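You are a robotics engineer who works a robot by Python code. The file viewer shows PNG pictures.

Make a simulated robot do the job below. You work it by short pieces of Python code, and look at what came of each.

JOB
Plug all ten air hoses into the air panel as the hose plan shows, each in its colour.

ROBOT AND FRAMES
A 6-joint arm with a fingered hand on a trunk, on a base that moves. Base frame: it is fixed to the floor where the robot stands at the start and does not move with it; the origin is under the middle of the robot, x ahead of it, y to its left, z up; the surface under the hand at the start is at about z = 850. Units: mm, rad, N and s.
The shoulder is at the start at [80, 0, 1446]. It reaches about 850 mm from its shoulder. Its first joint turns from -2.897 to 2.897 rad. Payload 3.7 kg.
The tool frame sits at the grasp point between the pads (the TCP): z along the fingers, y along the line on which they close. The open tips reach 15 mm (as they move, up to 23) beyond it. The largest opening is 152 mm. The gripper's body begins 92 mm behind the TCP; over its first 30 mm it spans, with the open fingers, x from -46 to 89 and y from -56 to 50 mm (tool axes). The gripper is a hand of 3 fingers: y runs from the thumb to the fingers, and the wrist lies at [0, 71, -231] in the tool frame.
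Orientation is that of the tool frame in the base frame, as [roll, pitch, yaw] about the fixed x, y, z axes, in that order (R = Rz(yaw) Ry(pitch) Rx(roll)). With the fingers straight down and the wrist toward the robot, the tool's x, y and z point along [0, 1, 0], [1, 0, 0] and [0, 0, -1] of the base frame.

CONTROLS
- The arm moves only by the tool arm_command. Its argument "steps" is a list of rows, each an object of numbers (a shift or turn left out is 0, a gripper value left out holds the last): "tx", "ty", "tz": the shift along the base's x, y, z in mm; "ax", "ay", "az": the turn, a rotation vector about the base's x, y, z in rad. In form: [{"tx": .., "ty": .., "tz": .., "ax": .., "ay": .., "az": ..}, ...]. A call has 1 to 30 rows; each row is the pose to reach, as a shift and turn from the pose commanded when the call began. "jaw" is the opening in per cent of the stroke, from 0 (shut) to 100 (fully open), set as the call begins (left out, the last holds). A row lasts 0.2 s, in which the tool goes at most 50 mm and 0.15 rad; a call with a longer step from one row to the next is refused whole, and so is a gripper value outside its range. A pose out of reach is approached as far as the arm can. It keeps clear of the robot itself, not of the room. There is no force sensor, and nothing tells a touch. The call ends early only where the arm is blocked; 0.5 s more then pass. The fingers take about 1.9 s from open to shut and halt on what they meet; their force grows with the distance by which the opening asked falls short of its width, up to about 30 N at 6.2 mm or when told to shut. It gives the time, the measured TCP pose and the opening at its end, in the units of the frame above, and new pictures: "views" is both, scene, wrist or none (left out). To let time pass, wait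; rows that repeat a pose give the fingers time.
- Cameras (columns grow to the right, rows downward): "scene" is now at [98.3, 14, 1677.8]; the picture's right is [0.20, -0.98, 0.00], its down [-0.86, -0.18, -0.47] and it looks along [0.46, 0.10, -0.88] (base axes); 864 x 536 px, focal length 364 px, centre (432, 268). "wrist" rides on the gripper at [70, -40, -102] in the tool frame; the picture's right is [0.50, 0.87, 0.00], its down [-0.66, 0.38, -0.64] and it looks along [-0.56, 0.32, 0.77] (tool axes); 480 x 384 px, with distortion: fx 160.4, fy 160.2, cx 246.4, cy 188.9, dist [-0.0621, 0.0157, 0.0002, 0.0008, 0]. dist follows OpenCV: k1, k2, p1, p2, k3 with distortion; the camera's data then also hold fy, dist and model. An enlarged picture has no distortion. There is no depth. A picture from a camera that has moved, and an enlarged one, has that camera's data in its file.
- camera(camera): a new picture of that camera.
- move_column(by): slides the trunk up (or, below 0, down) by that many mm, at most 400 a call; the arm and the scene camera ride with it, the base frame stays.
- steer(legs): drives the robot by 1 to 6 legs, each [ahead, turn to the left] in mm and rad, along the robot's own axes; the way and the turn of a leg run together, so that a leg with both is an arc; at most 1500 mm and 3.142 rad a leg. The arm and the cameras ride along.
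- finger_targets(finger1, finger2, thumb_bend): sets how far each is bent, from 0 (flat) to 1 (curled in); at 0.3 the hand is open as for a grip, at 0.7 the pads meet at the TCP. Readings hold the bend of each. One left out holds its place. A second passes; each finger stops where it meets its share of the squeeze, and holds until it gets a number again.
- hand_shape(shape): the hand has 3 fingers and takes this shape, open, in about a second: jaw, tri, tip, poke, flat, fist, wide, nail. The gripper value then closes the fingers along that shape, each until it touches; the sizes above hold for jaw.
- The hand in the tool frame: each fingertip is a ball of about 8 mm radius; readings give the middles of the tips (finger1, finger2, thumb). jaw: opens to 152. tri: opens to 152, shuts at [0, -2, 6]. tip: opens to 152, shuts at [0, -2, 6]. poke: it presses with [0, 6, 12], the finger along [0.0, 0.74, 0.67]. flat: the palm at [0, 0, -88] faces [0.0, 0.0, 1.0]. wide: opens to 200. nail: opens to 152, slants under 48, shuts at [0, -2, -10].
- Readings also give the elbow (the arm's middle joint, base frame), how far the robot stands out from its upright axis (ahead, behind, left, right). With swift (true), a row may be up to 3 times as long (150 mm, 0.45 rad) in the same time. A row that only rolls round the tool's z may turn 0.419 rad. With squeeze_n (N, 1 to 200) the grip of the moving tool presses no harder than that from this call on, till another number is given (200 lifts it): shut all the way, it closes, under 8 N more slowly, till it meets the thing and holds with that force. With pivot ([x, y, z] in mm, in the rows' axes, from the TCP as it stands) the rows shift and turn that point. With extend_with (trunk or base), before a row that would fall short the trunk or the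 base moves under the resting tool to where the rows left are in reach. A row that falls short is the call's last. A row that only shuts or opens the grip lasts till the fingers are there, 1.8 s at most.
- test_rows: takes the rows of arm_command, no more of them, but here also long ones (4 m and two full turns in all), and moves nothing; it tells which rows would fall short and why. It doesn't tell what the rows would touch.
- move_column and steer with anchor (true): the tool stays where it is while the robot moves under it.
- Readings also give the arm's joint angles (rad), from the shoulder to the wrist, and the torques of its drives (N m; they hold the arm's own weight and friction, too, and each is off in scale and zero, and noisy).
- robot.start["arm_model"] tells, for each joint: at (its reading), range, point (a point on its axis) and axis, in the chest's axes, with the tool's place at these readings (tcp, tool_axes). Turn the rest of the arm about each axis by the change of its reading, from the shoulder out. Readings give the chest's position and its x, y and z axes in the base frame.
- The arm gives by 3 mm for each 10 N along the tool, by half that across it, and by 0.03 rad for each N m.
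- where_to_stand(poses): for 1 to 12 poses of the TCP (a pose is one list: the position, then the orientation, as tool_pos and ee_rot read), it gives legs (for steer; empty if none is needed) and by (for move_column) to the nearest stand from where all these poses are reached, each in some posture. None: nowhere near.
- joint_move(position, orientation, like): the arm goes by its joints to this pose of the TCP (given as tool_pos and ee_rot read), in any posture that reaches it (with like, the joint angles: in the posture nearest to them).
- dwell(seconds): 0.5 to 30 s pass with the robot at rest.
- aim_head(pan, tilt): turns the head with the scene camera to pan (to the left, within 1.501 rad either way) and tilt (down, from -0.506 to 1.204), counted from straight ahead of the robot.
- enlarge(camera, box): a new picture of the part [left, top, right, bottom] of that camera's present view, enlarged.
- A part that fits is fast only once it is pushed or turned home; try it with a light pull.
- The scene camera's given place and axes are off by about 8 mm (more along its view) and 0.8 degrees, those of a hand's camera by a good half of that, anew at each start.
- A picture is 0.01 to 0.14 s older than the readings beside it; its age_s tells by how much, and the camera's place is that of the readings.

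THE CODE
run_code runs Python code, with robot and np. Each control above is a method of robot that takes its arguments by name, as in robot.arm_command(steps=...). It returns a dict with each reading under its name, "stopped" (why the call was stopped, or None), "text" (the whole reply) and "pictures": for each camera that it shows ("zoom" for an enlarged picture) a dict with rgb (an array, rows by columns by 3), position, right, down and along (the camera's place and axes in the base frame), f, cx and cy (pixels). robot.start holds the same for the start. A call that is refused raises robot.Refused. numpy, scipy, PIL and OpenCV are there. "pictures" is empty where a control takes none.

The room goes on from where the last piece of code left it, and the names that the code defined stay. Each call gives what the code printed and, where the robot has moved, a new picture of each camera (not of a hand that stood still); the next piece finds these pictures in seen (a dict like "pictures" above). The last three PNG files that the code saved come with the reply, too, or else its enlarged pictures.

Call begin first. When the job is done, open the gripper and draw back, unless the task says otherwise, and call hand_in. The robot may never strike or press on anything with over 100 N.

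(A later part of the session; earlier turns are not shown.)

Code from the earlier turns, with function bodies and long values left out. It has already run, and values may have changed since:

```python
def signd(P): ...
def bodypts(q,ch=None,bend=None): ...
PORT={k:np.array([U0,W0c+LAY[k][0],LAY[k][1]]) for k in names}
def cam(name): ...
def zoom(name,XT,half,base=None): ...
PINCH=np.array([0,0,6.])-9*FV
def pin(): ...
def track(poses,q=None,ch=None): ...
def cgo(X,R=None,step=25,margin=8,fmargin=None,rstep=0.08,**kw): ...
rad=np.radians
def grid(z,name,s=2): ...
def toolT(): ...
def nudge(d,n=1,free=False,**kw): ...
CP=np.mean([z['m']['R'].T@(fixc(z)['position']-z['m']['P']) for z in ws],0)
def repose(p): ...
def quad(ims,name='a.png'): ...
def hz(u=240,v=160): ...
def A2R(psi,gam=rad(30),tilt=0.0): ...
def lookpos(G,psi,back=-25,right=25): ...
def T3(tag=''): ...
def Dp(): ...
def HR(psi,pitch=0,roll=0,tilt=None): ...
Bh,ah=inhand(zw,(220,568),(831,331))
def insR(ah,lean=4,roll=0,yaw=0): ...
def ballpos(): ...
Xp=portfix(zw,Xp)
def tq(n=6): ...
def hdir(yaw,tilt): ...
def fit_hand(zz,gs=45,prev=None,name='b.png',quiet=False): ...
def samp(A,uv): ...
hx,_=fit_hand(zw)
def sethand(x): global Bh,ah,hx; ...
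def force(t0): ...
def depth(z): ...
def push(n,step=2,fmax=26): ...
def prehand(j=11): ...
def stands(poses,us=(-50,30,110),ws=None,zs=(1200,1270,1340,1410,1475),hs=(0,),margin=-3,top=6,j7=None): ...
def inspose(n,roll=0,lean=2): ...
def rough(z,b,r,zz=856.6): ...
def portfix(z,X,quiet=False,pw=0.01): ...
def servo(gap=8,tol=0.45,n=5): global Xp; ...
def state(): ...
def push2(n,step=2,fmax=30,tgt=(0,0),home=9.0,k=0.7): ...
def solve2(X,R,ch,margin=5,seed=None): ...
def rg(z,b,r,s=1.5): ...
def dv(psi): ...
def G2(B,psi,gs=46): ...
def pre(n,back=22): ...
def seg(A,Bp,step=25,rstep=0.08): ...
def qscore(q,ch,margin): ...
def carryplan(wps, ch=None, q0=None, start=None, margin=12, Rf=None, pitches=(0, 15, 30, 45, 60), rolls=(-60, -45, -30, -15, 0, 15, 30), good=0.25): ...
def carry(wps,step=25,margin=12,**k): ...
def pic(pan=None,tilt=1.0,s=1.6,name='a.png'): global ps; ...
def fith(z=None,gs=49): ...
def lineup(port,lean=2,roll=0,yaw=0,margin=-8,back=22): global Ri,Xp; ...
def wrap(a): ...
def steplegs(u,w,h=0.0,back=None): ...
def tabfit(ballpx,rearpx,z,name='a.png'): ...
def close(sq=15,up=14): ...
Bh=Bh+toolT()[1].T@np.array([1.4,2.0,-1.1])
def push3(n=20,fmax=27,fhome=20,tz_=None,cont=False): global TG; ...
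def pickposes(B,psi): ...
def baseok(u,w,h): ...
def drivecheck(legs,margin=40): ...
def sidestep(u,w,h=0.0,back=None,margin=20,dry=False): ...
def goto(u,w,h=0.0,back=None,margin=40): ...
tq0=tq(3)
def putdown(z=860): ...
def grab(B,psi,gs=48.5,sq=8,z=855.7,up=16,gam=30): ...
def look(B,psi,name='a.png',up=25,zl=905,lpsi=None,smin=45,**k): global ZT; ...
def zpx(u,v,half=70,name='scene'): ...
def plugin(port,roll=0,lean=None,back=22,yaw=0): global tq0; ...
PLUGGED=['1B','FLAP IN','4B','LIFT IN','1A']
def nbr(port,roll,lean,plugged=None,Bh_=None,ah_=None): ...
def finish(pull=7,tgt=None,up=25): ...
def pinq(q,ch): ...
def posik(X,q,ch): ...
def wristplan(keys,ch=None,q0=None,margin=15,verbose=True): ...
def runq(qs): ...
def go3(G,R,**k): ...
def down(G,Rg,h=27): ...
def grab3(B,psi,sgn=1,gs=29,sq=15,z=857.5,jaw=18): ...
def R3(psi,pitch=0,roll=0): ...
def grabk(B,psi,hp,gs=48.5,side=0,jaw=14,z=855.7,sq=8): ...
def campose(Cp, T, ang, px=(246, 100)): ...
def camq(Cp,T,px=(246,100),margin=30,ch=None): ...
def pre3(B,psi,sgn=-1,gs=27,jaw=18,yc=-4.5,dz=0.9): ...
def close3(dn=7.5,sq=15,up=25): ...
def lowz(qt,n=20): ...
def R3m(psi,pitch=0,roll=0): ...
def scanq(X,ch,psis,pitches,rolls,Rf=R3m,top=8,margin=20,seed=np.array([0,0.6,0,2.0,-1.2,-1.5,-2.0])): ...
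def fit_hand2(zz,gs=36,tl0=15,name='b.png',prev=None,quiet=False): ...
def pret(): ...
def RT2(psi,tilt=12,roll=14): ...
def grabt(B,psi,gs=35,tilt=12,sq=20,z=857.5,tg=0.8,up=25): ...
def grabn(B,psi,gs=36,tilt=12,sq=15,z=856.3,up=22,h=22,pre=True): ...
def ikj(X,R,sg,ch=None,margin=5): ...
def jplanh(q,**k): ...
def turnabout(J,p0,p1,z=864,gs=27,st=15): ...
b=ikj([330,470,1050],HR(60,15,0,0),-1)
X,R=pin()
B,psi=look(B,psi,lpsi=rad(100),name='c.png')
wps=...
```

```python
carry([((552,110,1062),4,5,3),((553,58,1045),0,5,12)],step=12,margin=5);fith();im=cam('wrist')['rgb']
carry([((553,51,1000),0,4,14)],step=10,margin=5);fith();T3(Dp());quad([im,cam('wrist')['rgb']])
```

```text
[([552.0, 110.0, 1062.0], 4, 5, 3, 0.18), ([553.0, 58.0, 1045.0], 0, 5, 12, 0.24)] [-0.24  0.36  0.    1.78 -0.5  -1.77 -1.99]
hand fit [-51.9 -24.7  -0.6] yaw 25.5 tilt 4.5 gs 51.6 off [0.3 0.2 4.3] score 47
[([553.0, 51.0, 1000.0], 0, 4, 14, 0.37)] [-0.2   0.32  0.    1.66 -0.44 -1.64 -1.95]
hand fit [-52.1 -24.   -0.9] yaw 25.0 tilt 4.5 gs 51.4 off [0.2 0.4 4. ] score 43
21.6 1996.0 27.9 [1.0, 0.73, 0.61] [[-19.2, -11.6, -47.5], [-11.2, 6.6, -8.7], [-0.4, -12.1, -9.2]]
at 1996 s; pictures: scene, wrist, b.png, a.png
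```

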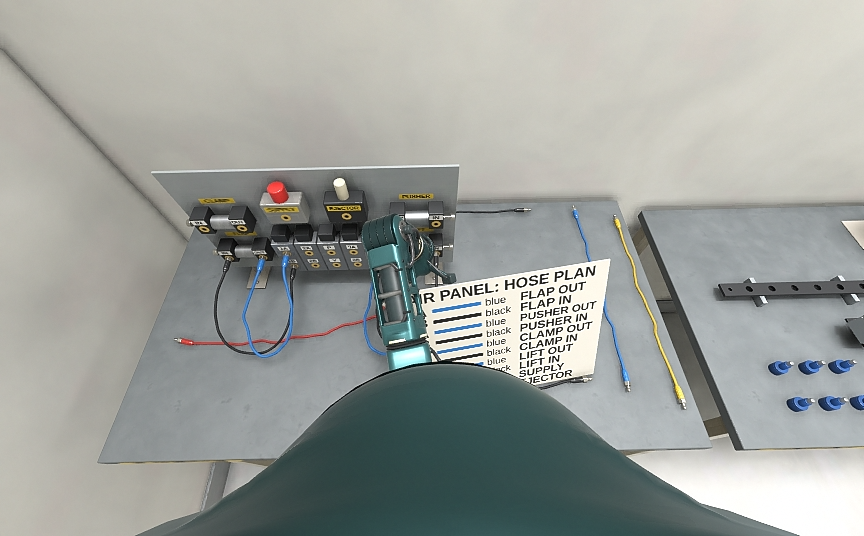

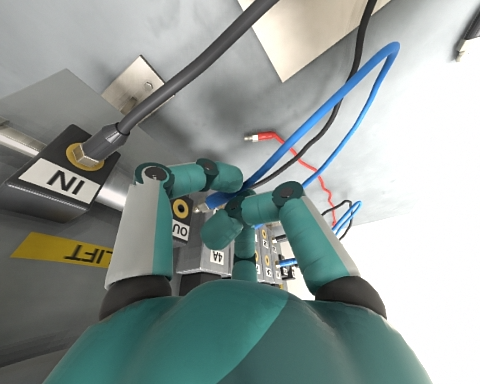

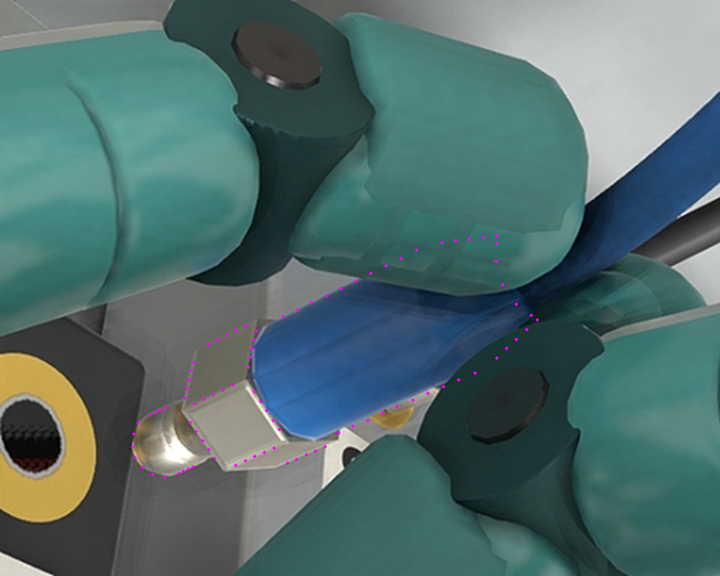

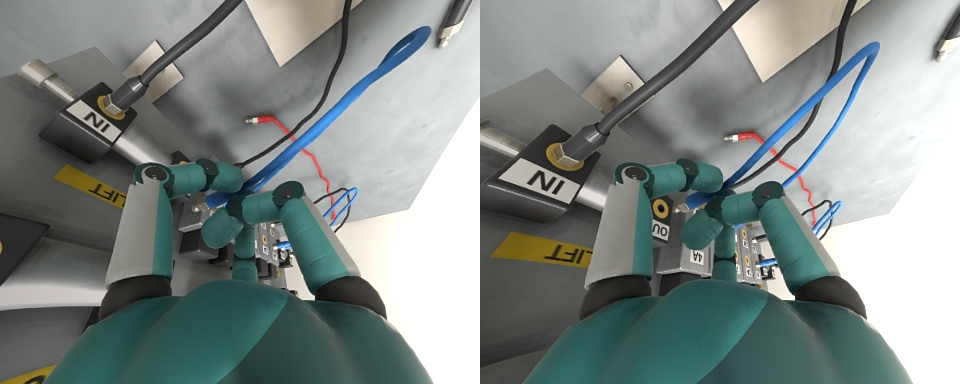

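```python
ok=plugin('LIFT OUT',roll=16,back=15,yaw=2)
```

```text
ring [618.1  51.7 993.6] 66
hand fit [-51.3 -23.9  -1.5] yaw 24.7 tilt 5.0 gs 50.6 off [ 0.3 -0.1  3.1] score 47
ring [618.2  52.4 993.2] 62
servo err [-1.7  0.   0.4]
servo err [-1.1  0.1  0.5]
servo err [ 0.8 -0.7  0.5]
servo err [ 1.4 -0.4 -0. ]
-1:[-2.9, -0.4, -0.3]/65 F5 D20.8
1:[-2.6, -0.2, -1.1]/64 F8 D21.2
3:[-0.6, -0.0, -0.3]/65 F11 D21.8
5:[1.1, -0.1, -1.5]/65 F9 D21.6
7:[2.0, 0.4, -0.6]/64 F9 D20.8
9:[8.0, 0.2, 0.2]/64 F4 D24.6
11:[11.5, 0.1, 0.8]/60 F3 D24.6
13:[13.4, 0.9, 1.0]/54 F3 D23.5
15:[15.0, 1.7, 1.5]/48 F4 D23.5
17:[17.1, 1.5, 1.2]/43 F4 D23.5
19:[19.5, 1.5, 2.2]/39 F5 D22.3
21:[19.9, 1.7, 1.5]/38 F6 D24.3
23:[20.2, 1.7, 1.2]/36 F10 D24.3
25:[21.2, 2.3, 1.2]/36 F12 D23.1
27:[22.4, 3.1, 1.1]/33 F13 D21.7
29:[23.4, 3.0, 0.7]/36 F15 D21.7
31:[23.1, -3.2, 1.3]/32 F15 D20.8
NOT home [1.4 0.9]
at 2013 s; pictures: scene, wrist, b.png, a.png
```

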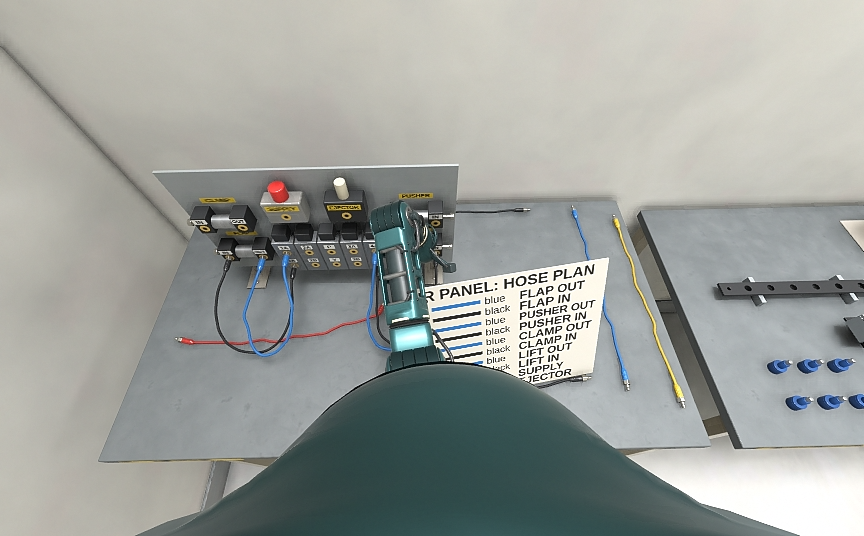

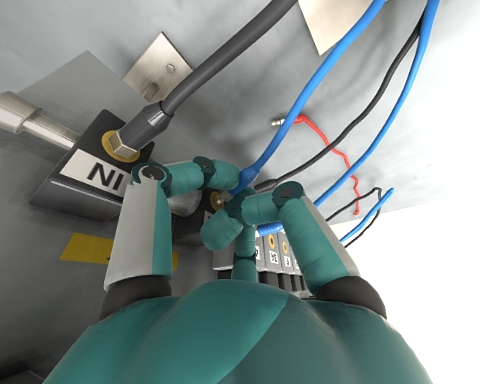

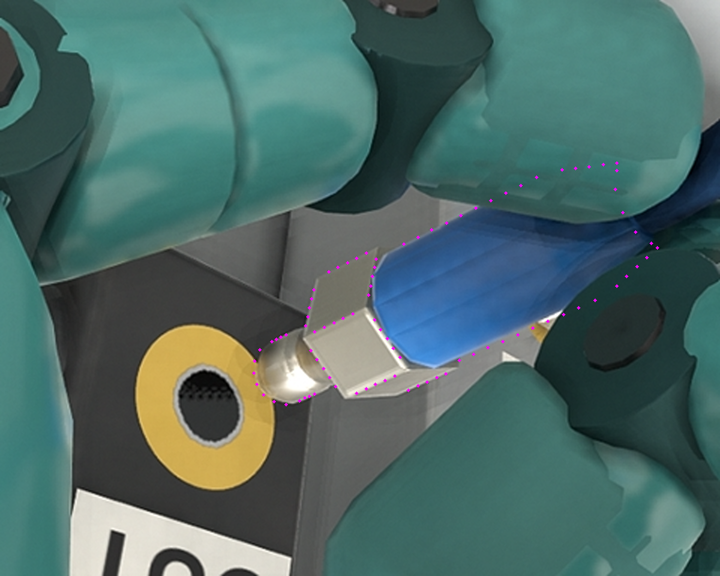

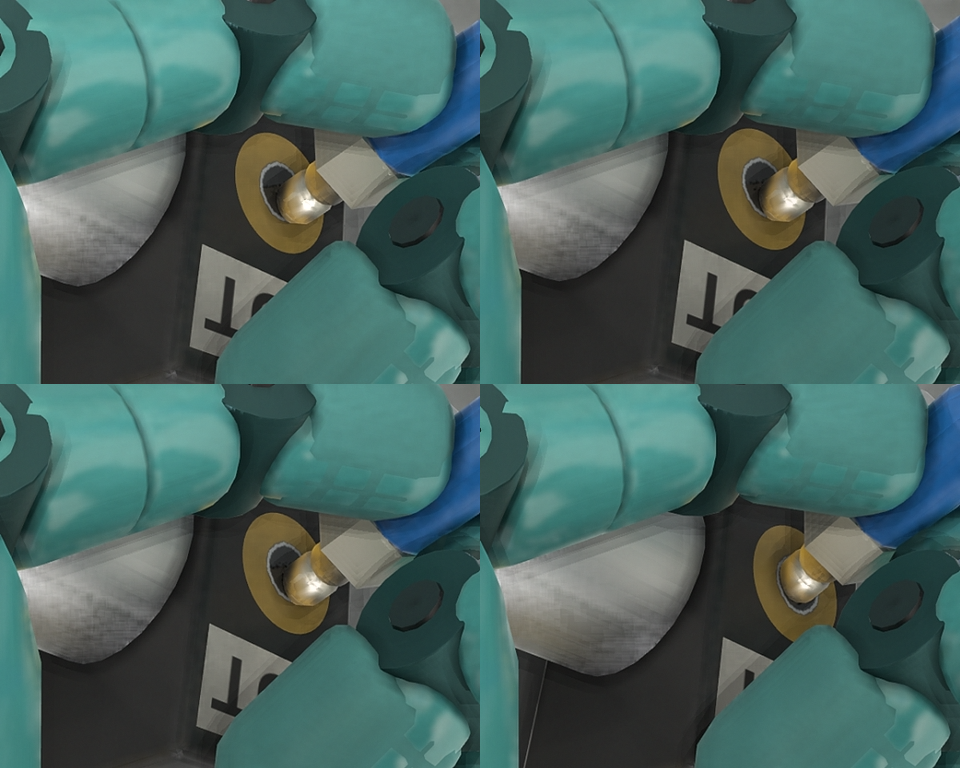

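```python
nudge([-12,0,0],3);nudge([-22,0,0],4);print(force(tq0).round(0),pin()[0].round());T3(Dp())
zz=hz(225,185);s=fit_hand2(zz,27,10);grid(cam('wrist'),'a.png',2)
```

```text
[ 1.  0. -1.] [565.  47. 996.]
22.0 2015.7 29.1 [1.0, 0.73, 0.6] [[-19.2, -11.6, -47.5], [-10.2, 6.2, -8.2], [-0.2, -13.4, -7.7]]
hand fit [-29.5 -16.2  -3.7] yaw 23.7 tilt -5.5 gs 26.8 off [ 0.1 -1.8  6.8] score 27
at 2016 s; pictures: scene, wrist, b.png, a.png
```

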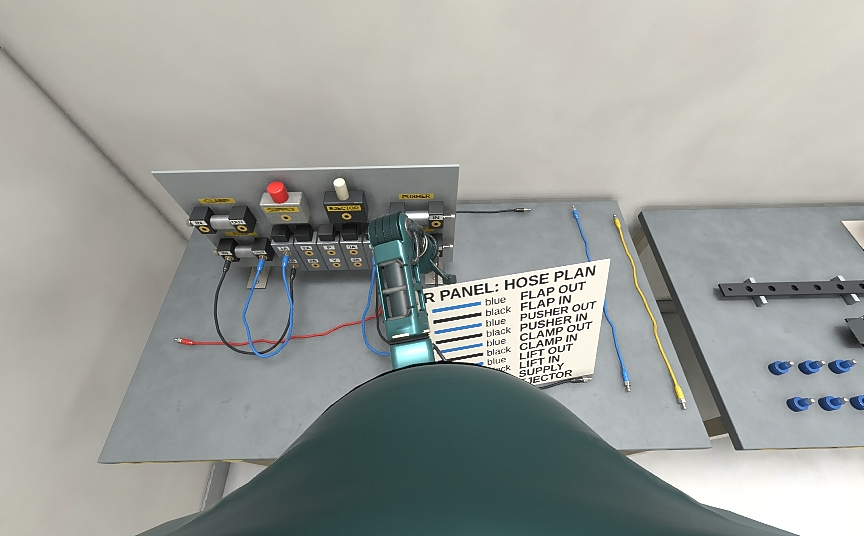

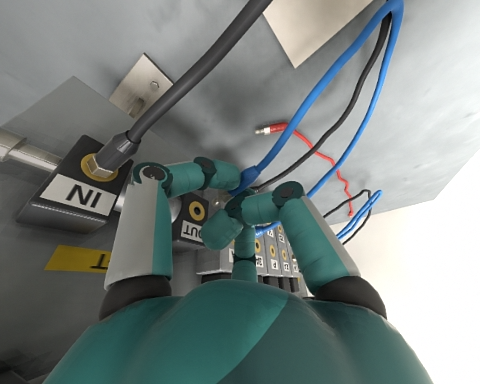

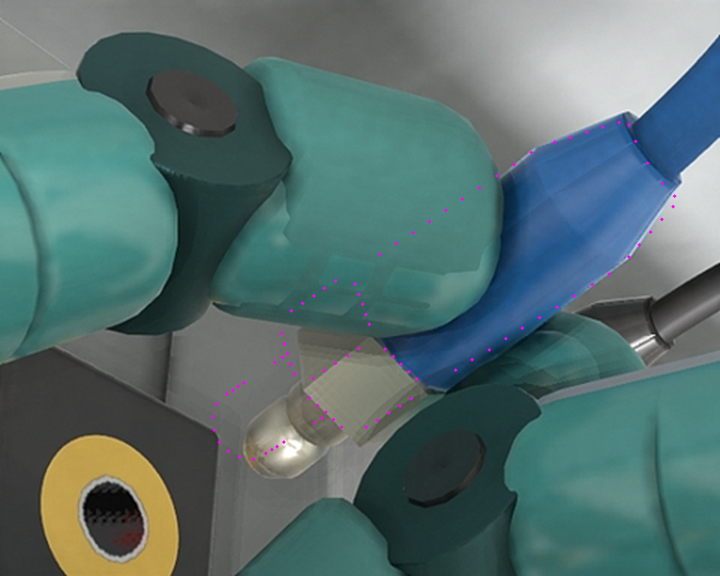

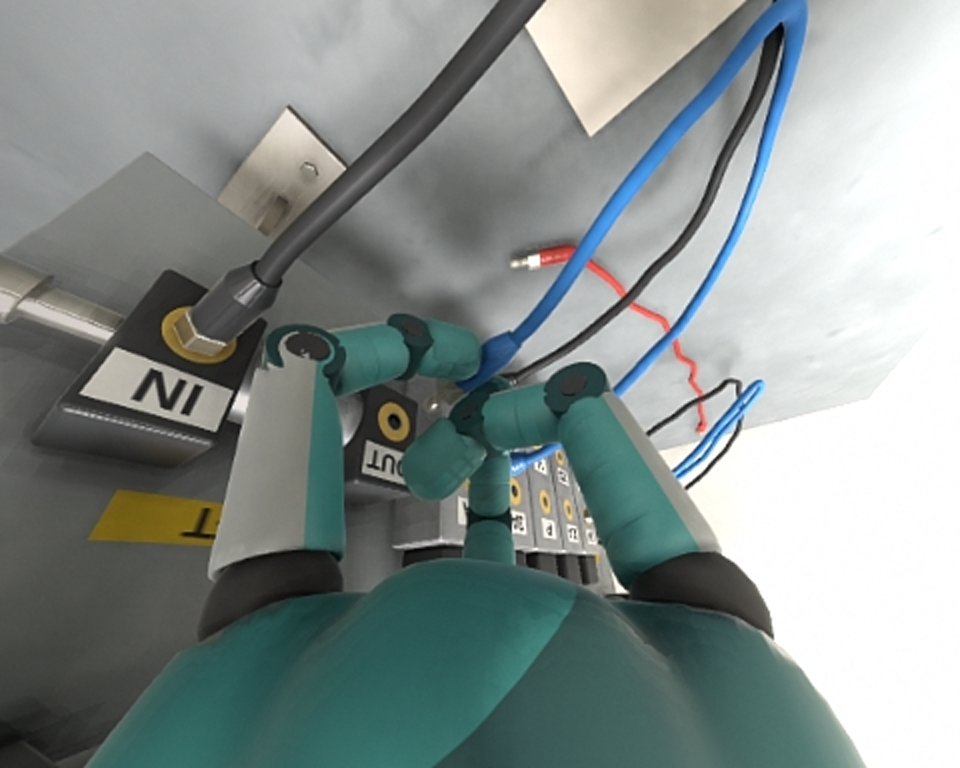

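```python
carry([((555,58,1045),0,5,12),((552,110,1062),4,5,3),((543,190,1062),12,6,0),((490,265,1045),28,10,0),((400,330,990),58,10,0),((335,365,920),85,5,0),((322,385,880),90,0,0)],step=18,margin=4)
T3(Dp());pw=repose(cam('wrist'));grid(pw,'a.png',2)
```

```text
[([555.0, 58.0, 1045.0], 0, 5, 12, 0.24), ([552.0, 110.0, 1062.0], 4, 5, 3, 0.18), ([543.0, 190.0, 1062.0], 12, 6, 0, 0.19), ([490.0, 265.0, 1045.0], 28, 10, 0, 0.27), ([400.0, 330.0, 990.0], 58, 10, 0, 0.42), ([335.0, 365.0, 920.0], 85, 5, 0, 0.66), ([322.0, 385.0, 880.0], 90, 0, 0, 0.67)] [-1.18  0.3   0.    1.21 -0.49 -0.98 -2.33]
22.0 2023.4 29.1 [1.0, 0.72, 0.6] [[-19.2, -11.6, -47.5], [-10.1, 6.3, -9.5], [0.5, -12.9, -7.3]]
at 2023 s; pictures: scene, wrist, a.png
```

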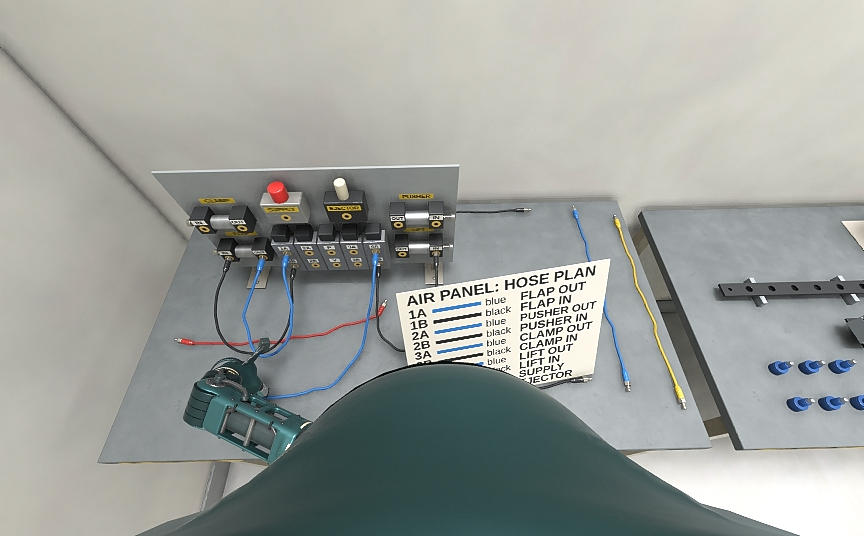

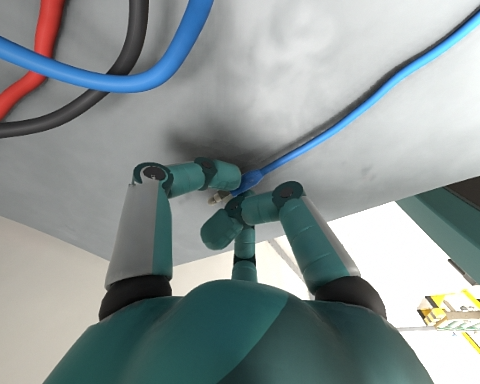

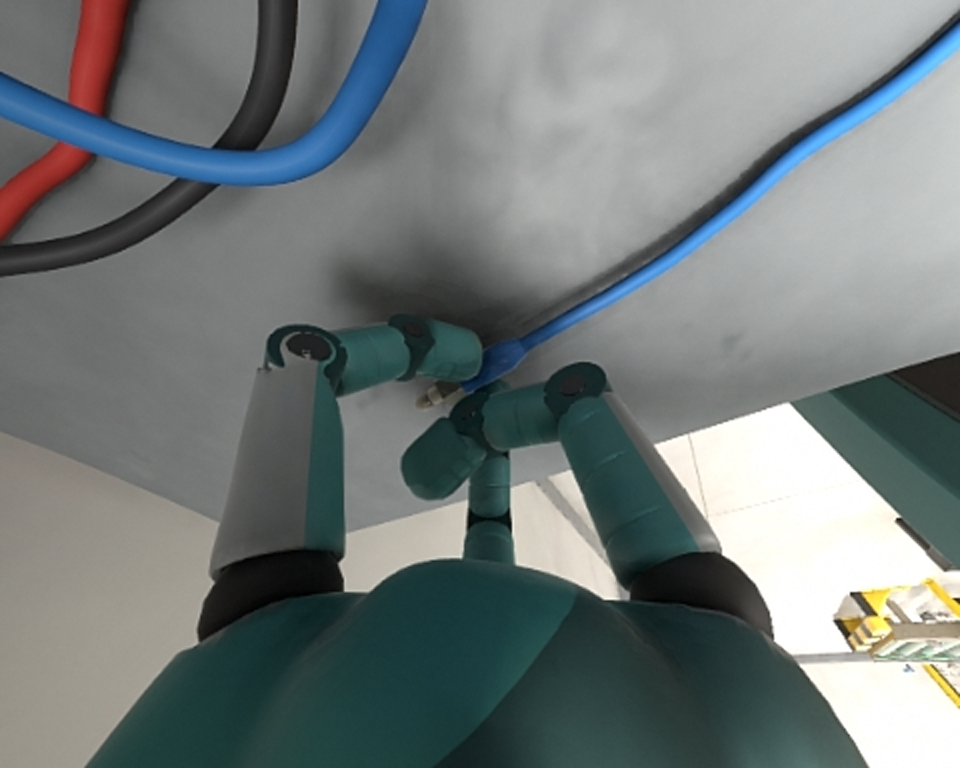

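```python
def enter(tries=4):
    # feed the ball into the mouth; on a stall, back off and re-aim from the touch point
    global Bh,hx
    for a in range(tries):
        log=[];stall=False
        for i in range(14):
            nudge([1.5,0,0]);z=hz(205,200);r=depth(z);cmd=(ballpos()-Xp)[0];f=np.linalg.norm(force(tq0))
            log.append('%.1f:%s F%.0f'%(cmd,None if r is None else r[0].tolist(),f))
            if r is None: continue
            if r[0][0]>1.0 and cmd-r[0][0]<4.5: print(' '.join(log[-4:]),'IN');return True
            if cmd-r[0][0]>3.1 and (f>4 or cmd-r[0][0]>4.2): stall=True;break
        print(' '.join(log[-4:]),'STALL');grid(z,'c.png',1.5)
        if not stall: return False
        ring=ballpos()-r[0];x,s=fit_hand(z,prev=hx,name=None,quiet=True);p,R=toolT();Cw=p+R@CP;Bw=p+R@x[:3]
        Bt=Cw+(Bw-Cw)*(ring[0]-3.0-Cw[0])/(Bw[0]-Cw[0]);e=Bt-ring;print('touch err',e.round(1),'fit',x[:3].round(1),round(s),'was',Bh.round(1))
        nudge([-7-cmd,0,0],3)
        if r[0][0]>-0.5 or np.hypot(e[1],e[2])>5: return False
        off=R.T@(Bt-Bw);x,s=fit_hand(hz(205,200),prev=x,name=None,quiet=True);sethand(x);Bh=Bh+off
        if not servo(): return False
    return False
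def plugin(port,roll=0,lean=None,back=22,yaw=0):
    global tq0
    if lean is None: lean=max(1.5,1.5+np.degrees(np.arcsin(ah[2])))
    lineup(port,lean=lean,roll=roll,back=back,yaw=yaw);tq0=tq(2)
    assert servo(),'servo'
    return enter() and push4()
def push4(n=14,fmax=27,fhome=19):
    global TG
    a=toolT()[1]@ah;TG=np.array([49*a[1],49*(a[2]-0.009)]);ims=[];log=[];ok=False;r=depth(hz(205,200));D0=Dp();last=r[0][0] if r else 1
    for i in range(n):
        c=np.zeros(2)
        if r is not None and r[1]>=18 and r[0][0]>0.5: c=np.clip(0.7*((TG if r[0][0]>2.3 else 0*TG)-r[0][1:]),-1.5,1.5)
        nudge([2,c[0],c[1]]);z=hz(205,200);ims.append(z['rgb']);F=force(tq0);r=depth(z);f=np.linalg.norm(F)
        log.append('%.0f:%s/%s F%.0f D%.1f'%((ballpos()-Xp)[0],None if r is None else r[0].tolist(),r and r[1],f,Dp()))
        if r is not None and 9.2<r[0][0]<15 and f>fhome: ok=True;break
        if f>fmax or (r is not None and r[0][0]>14.5) or Dp()>D0+3: break
    print('\n'.join(log));print('home' if ok else 'NOT home',TG.round(1));quad(ims[-4:]);return ok
ball=toolT()[0]+toolT()[1]@Bh;putdown(863)
B,psi=look(np.r_[ball[:2],856.6],rad(92),up=5,name='c.png');s=grab(B,psi)
```

```text
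29.8 2030.8 27.1 [1.0, 0.72, 0.57] [[-17.1, -11.3, -48.0], [-14.5, 7.9, -10.2], [0.5, -17.8, -9.8]]
table fit [320.3 403.1 856.6] psi 71.0 pitch 0.0 score 0
wide (array([318.236, 425.8  , 856.6  ]), np.float64(1.1258052223936579), 0.7958584044058482)
table fit [330.  427.1 856.6] psi 23.9 pitch 0.0 score 0
wide (array([341.134, 433.564, 856.6  ]), np.float64(0.730286836808533), 2.258939677834667)
Traceback (most recent call last):
  File "code317", line 39, in <module>
    B,psi=look(np.r_[ball[:2],856.6],rad(92),up=5,name='c.png');s=grab(B,psi)
          ~~~~^^^^^^^^^^^^^^^^^^^^^^^^^^^^^^^^^^^^^^^^^^^^^^^^^
  File "code186", line 8, in look
    cgo(X,R,**k);global ZT;ZT=z=repose(zoom('wrist',M,40))
    ~~~^^^^^^^^^
  File "code30", line 26, in cgo
    poses=cpath(X,R,step,rstep);qs=track(poses)
                                   ~~~~~^^^^^^^
  File "code30", line 14, in track
    assert e<1.0,('unreachable',p.round(),q2.round(2),e)
           ^^^^^
AssertionError: ('unreachable', array([317., 446., 895.]), array([-1.29,  0.99,  0.  ,  0.03, -0.78, -1.13, -1.14]), np.float64(5.703968229135417))
at 2034 s; pictures: scene, wrist, c.png
```

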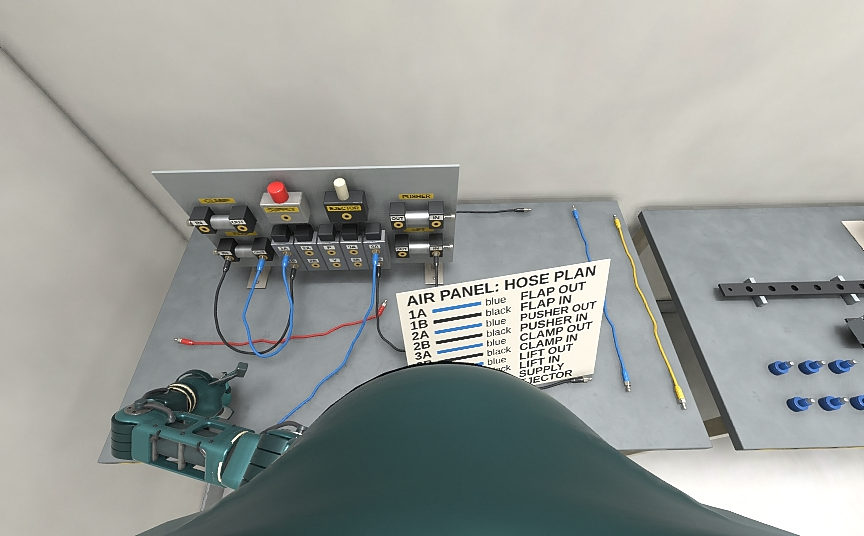

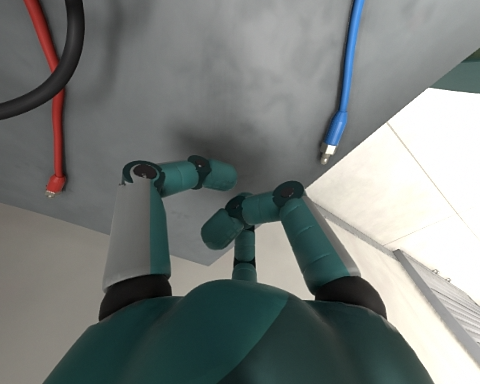

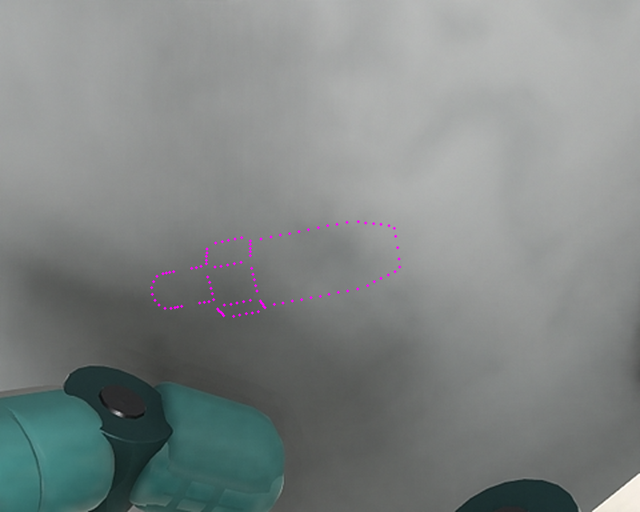

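```python
def look(B,psi,name='c.png',up=25,zl=905,lpsi=None,smin=45,**k):
    for it in range(2):
        hp=psi if lpsi is None else lpsi;M=B-22*dv(psi)
        R=A2R(hp,rad(30),0);X=lookpos(M-13*dv(hp),hp,-32,-25);X[2]=zl
        if it==0: cgo(X+[0,0,up],R,rstep=0.1,**k)
        cgo(X,R,**k);global ZT;ZT=z=repose(zoom('wrist',M,40))
        B1,p1,s=fit_table2(z,B,psi,name)
        if s>=smin: return B1,p1
        best=None;zw=repose(zoom('wrist',M,70))
        for du,dw in ((0,0),(14,0),(-14,0),(0,14),(0,-14)):
            r=fit_table2(zw,B+[du,dw,0],psi,name,quiet=True)
            if best is None or r[2]>best[2]: best=r
        print('wide',best)
        if best[2]<25: break
        B,psi=best[:2]
    raise RuntimeError('plug not fitted')
pw=repose(cam('wrist'));Bq,pq=rough(pw,(324,160),(342,113))
print(ikj(G2(Bq,pq,48),A2R(pq),-1))
```

```text
rough [225.4 382.8 856.6] 122.6 45.8
(0.01, array([-1.207,  0.065,  0.   ,  1.454, -0.095, -0.826, -2.993]))
at 2034 s; pictures: none, as the robot has not moved
```

```python
X,R=pin();cgo([290,400,925],HR(70,0,0,0));prehand(16)
B,psi=look(Bq,pq,up=10,lpsi=rad(100))
hp=rad(110);Gc=B-29*dv(psi);s=grabn(Gc+29*dv(hp),hp,gs=29,tilt=0,sq=12,z=856,up=8,h=25,pre=False)
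cgo([280,385,866],HR(110,0,0,0),step=12,fmargin=0);cgo([320,416,864],HR(108,0,0,0),step=12,fmargin=0)
ball=toolT()[0]+toolT()[1]@Bh;putdown(861.5);pw=repose(cam('wrist'))
```

```text
34.4 2038.7 28.1 [1.0, 0.7, 0.55] [[-17.4, -10.9, -47.7], [-17.8, 9.7, -10.1], [-0.2, -19.9, -10.2]]
table fit [225.6 381.9 856.6] psi 121.8 pitch 2.2 score 81
dz [0.6 1.8 0.1]
27.2 2044.5 6.6 [0.83, 0.71, 0.59] [[-4.3, -2.6, -20.5], [-13.9, 8.6, -9.4], [-0.4, -15.0, -8.8]]
25.4 2045.5 1.8 [0.85, 0.72, 0.59] [[-7.6, -4.5, -21.4], [-13.3, 8.1, -10.3], [-0.8, -14.0, -9.7]]
24.5 2049.1 27.0 [1.0, 0.72, 0.6] [[-19.3, -10.7, -47.0], [-13.3, 8.1, -10.3], [-0.5, -12.8, -9.7]]
hand fit [-30.4 -15.3  -5.8] yaw 28.4 tilt -3.4 gs 26.6 off [-0.2 -0.3  5.7] score 38
28.8 2058.9 26.4 [1.0, 0.72, 0.57] [[-17.5, -9.4, -46.9], [-14.2, 7.7, -10.2], [0.4, -17.1, -9.7]]
at 2059 s; pictures: scene, wrist, c.png, a.png, b.png
```

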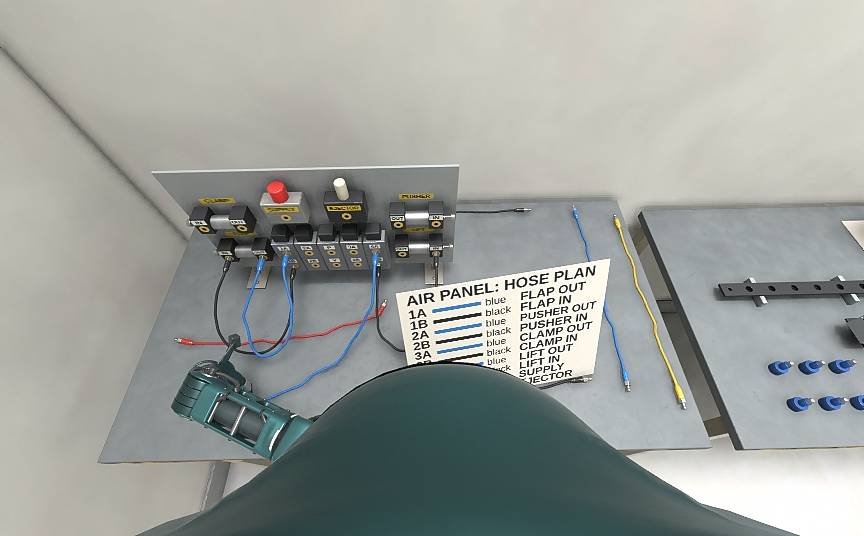

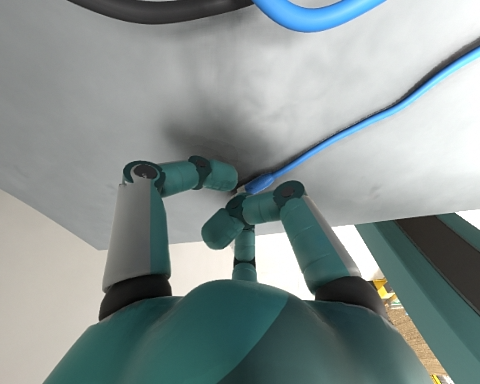

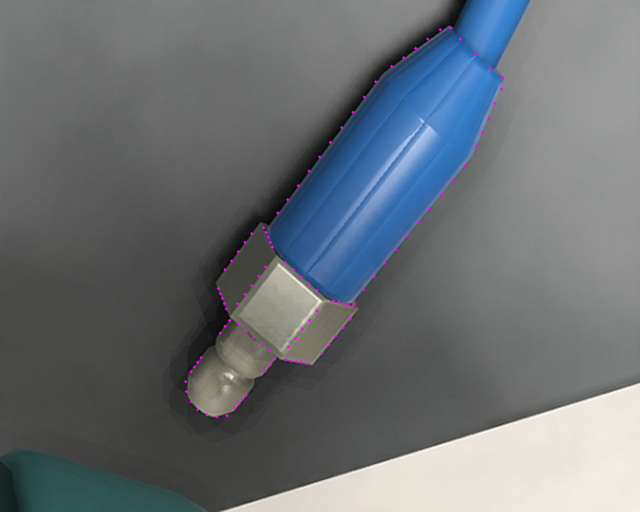

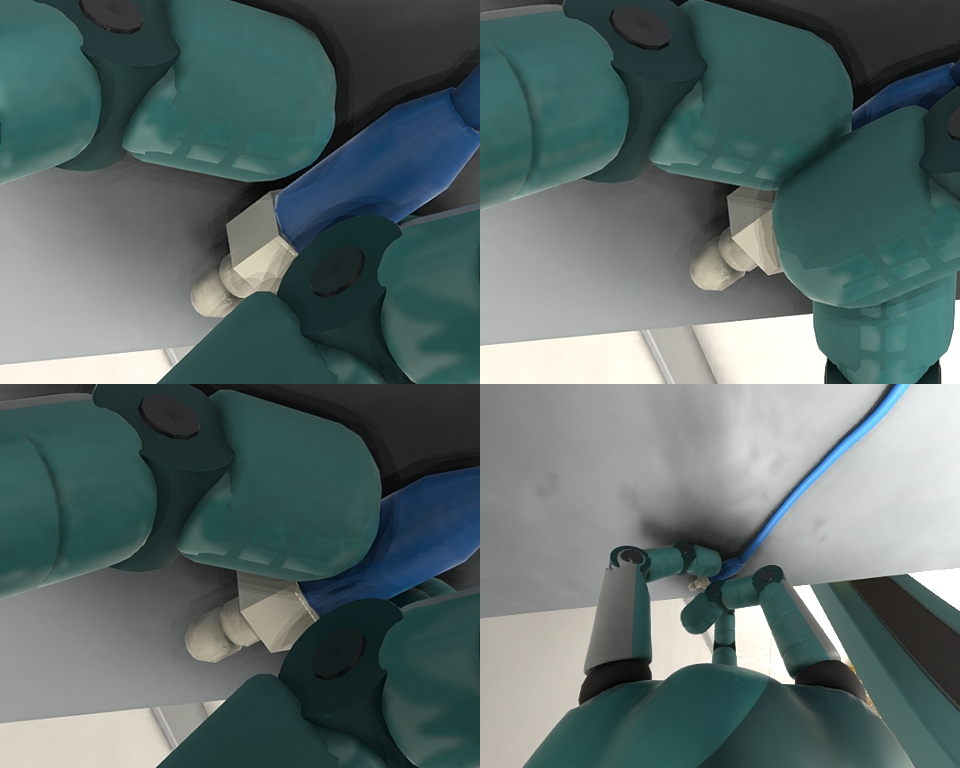

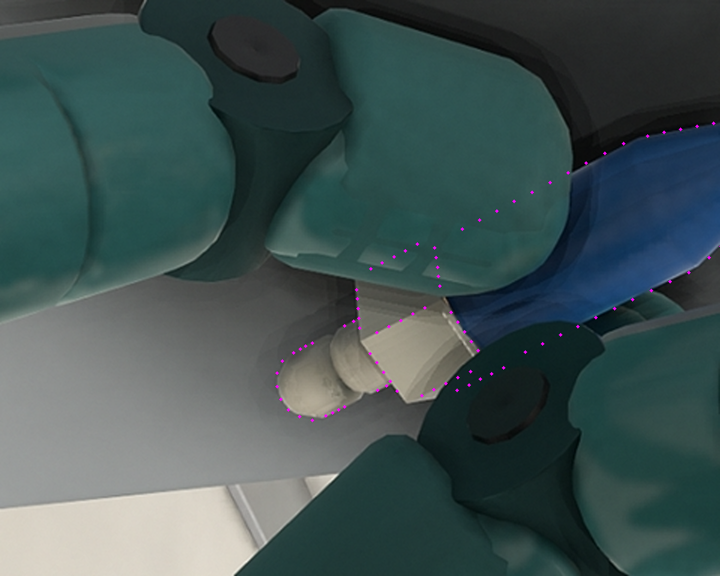

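```python
Bq,pq=rough(pw,(231,193),(272,178))
B,psi=look(Bq,rad(112),up=10,lpsi=rad(100));print(ikj(G2(B,psi,48),A2R(psi),-1));s=grab(B,psi)
```

```text
rough [295.8 430.5 856.6] 104.2 45.0
table fit [289.3 429.4 856.9] psi 117.0 pitch -0.3 score 79
(0.03, array([-1.118,  0.264,  0.   ,  1.186, -0.11 , -0.759, -2.971]))
23.2 2064.2 4.7 [0.82, 0.72, 0.6] [[-4.0, -2.0, -17.6], [-12.1, 6.7, -8.1], [-0.1, -13.1, -8.5]]
20.0 2069.3 25.9 [1.0, 0.74, 0.61] [[-18.0, -10.6, -46.4], [-9.8, 6.7, -10.6], [-0.2, -10.8, -10.2]]
hand fit [-50.5 -25.3   2.6] yaw 26.5 tilt 8.6 gs 52.4 off [ 0.9 -0.1  5.1] score 50
at 2070 s; pictures: scene, wrist, c.png, a.png, b.png
```

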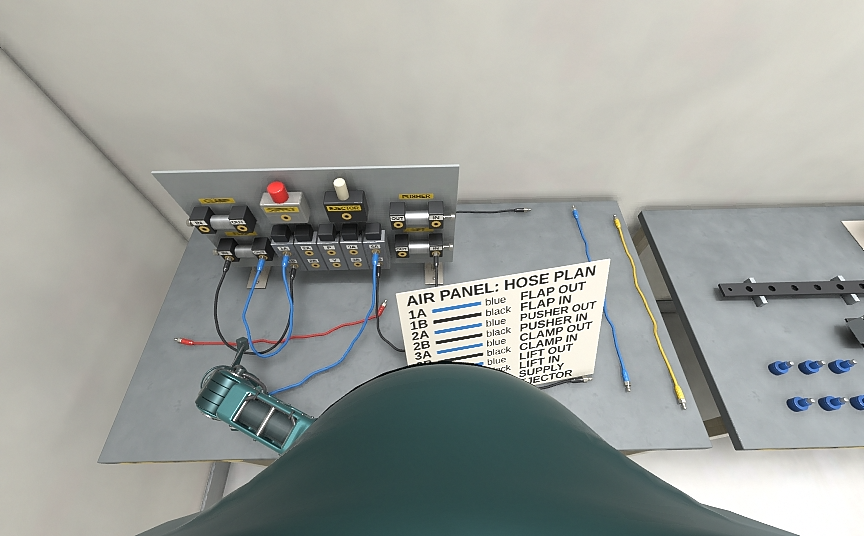

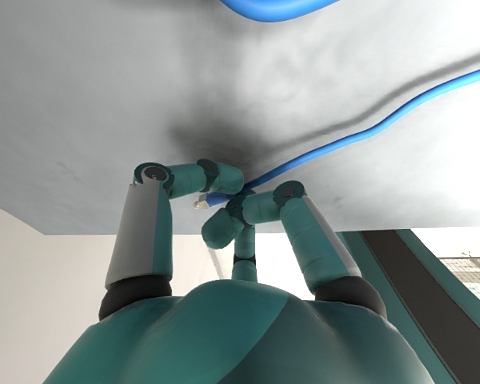

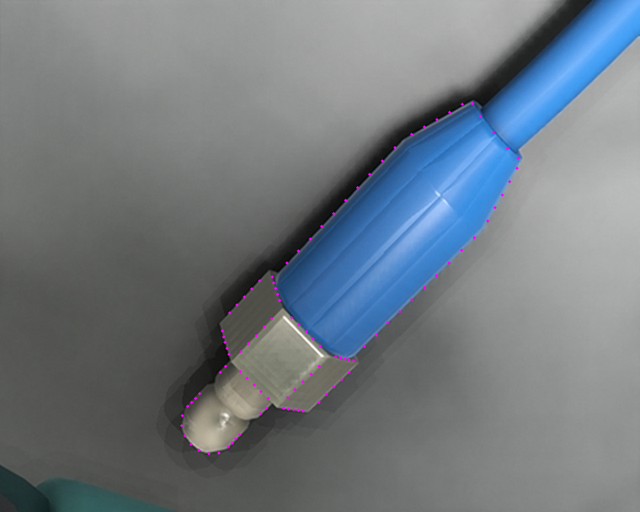

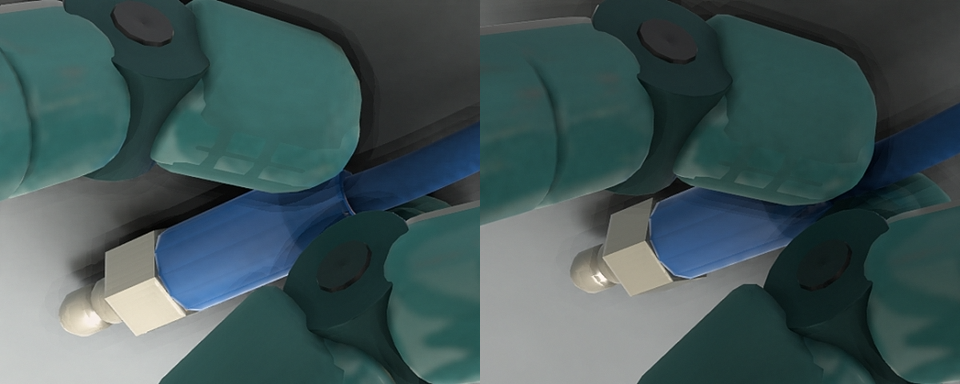

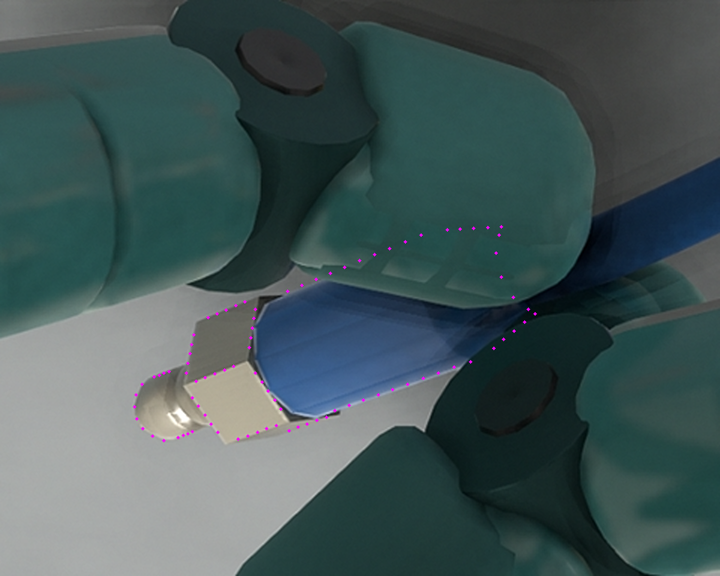

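```python
cgo([322,385,900],HR(102,5,0),step=12)
carry([((340,375,935),95,10,0),((410,335,1005),62,10,0),((495,265,1050),28,10,0),((543,190,1062),12,8,0)],step=15,margin=5);fith()
carry([((552,110,1062),4,7,3),((553,58,1045),0,7,12),((553,51,1000),0,7,14)],step=12,margin=5);fith();T3(Dp())
```

```text
[([340.0, 375.0, 935.0], 95, 10, 0, 0.41), ([410.0, 335.0, 1005.0], 62, 10, 0, 0.57), ([495.0, 265.0, 1050.0], 28, 10, 0, 0.32), ([543.0, 190.0, 1062.0], 12, 8, 0, 0.23)] [-0.63  0.47  0.    1.61 -0.77 -1.78 -1.92]
hand fit [-49.8 -25.2   3.1] yaw 26.4 tilt 10.1 gs 52.0 off [ 1.1 -0.4  4.4] score 45
Traceback (most recent call last):
  File "code321", line 3, in <module>
    carry([((552,110,1062),4,7,3),((553,58,1045),0,7,12),((553,51,1000),0,7,14)],step=12,margin=5);fith();T3(Dp())
    ~~~~~^^^^^^^^^^^^^^^^^^^^^^^^^^^^^^^^^^^^^^^^^^^^^^^^^^^^^^^^^^^^^^^^^^^^^^^^^^^^^^^^^^^^^^^^^
  File "code133", line 28, in carry
    pl=carryplan(wps,margin=margin,**k);A=pin();poses=[]
AssertionError: ('no way to', array([ 553.,   58., 1045.]), 0)
at 2077 s; pictures: scene, wrist, b.png
```

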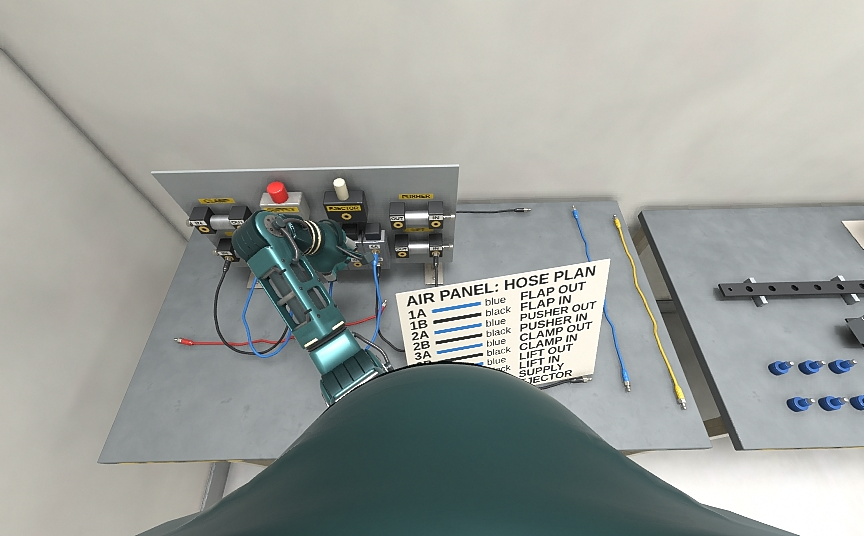

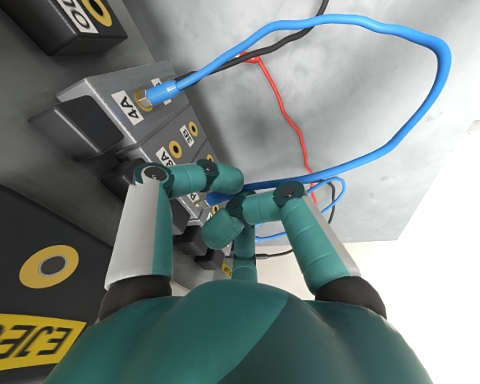

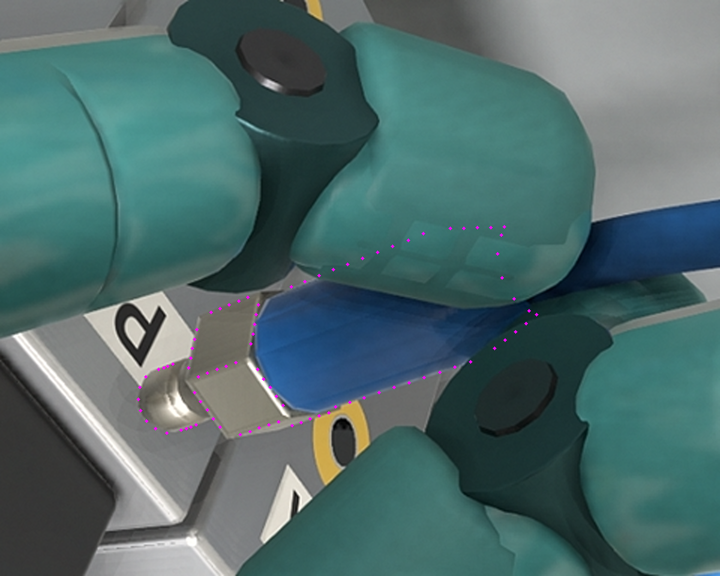

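```python
def inscheck(port,roll,lean,back=13,yaw=0):
    R=insR(ah,lean,roll,yaw);o=[]
    for d in (-back,-7,12):
        p=PORT[port]+[d,0,0]-R@Bh;q=track([(p,R)],q=ikj(p+R@PINCH,R,-1,margin=-50)[1])[0];A=bodypts(q);sd=signd(A[:,:3])-A[:,3];o.append(round(sd.min(),1))
    return o,nbr(port,roll,lean,[n for n in PLUGGED if n!=port])
for ro in (10,16,22,28):
    for ln in (7,11): print(ro,ln,inscheck('LIFT OUT',ro,ln))
```

```text
10 7 ([np.float64(12.5), np.float64(17.6), np.float64(34.0)], (16.9, '4A', 12))
10 11 ([np.float64(11.0), np.float64(16.1), np.float64(32.5)], (15.1, '4A', 12))
16 7 ([np.float64(16.2), np.float64(21.3), np.float64(37.7)], (14.5, 'LIFT IN', 20))
16 11 ([np.float64(14.7), np.float64(19.8), np.float64(36.2)], (13.7, 'LIFT IN', 20))
22 7 ([np.float64(20.4), np.float64(25.6), np.float64(41.3)], (10.0, 'LIFT IN', 20))
22 11 ([np.float64(12.8), np.float64(18.5), np.float64(36.4)], (9.8, 'LIFT IN', 20))
28 7 ([np.float64(20.0), np.float64(25.8), np.float64(40.4)], (6.7, 'LIFT IN', 20))
28 11 ([np.float64(9.6), np.float64(15.5), np.float64(33.8)], (7.3, 'LIFT IN', 20))
at 2077 s; pictures: none, as the robot has not moved
```

```python
carry([((552,110,1062),4,5,3),((554,58,1045),0,5,12),((555,51,1005),0,5,15)],step=12,margin=4);fith();T3(Dp())
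ok=plugin('LIFT OUT',roll=16,back=13,yaw=1)
```

```text
[([552.0, 110.0, 1062.0], 4, 5, 3, 0.18), ([554.0, 58.0, 1045.0], 0, 5, 12, 0.24), ([555.0, 51.0, 1005.0], 0, 5, 15, 0.37)] [-0.19  0.31  0.    1.69 -0.42 -1.63 -1.95]
hand fit [-51.  -24.    4.9] yaw 25.7 tilt 11.1 gs 52.9 off [0.8 0.6 5.1] score 33
20.0 2080.4 26.0 [1.0, 0.74, 0.61] [[-18.0, -10.6, -46.4], [-9.8, 6.7, -10.6], [-0.2, -10.8, -10.2]]
ring [618.1  50.7 993.7] 51
hand fit [-50.  -22.3   2.5] yaw 23.5 tilt 10.3 gs 51.0 off [0.6 0.6 4.3] score 43
ring [618.5  50.8 994.7] 62
servo err [-1.3  0.1 -0.8]
servo err [-0.9  0.1 -0.8]
servo err [0.3 0.2 0. ]
0.7:[-1.0, -0.2, -0.9] F2 2.2:[-0.2, -0.3, -0.8] F4 3.7:[0.7, 0.4, -1.0] F5 5.2:[1.4, -0.3, -0.4] F5 IN
7:[2.8, 1.1, -0.4]/49 F6 D18.8
9:[4.3, 0.2, -0.9]/41 F8 D18.8
11:[5.9, 0.5, 1.5]/38 F11 D16.7
13:[6.4, -0.0, 1.4]/37 F14 D16.7
15:[7.7, -0.4, 0.9]/35 F14 D16.7
17:[8.5, -0.7, 1.7]/34 F17 D16.7
19:[12.2, 1.1, 2.2]/35 F14 D18.2
21:[13.1, 0.9, 1.3]/35 F17 D18.2
23:[12.6, 0.3, 1.4]/34 F20 D18.2
home [0.3 1.7]
at 2096 s; pictures: scene, wrist, b.png, a.png
```

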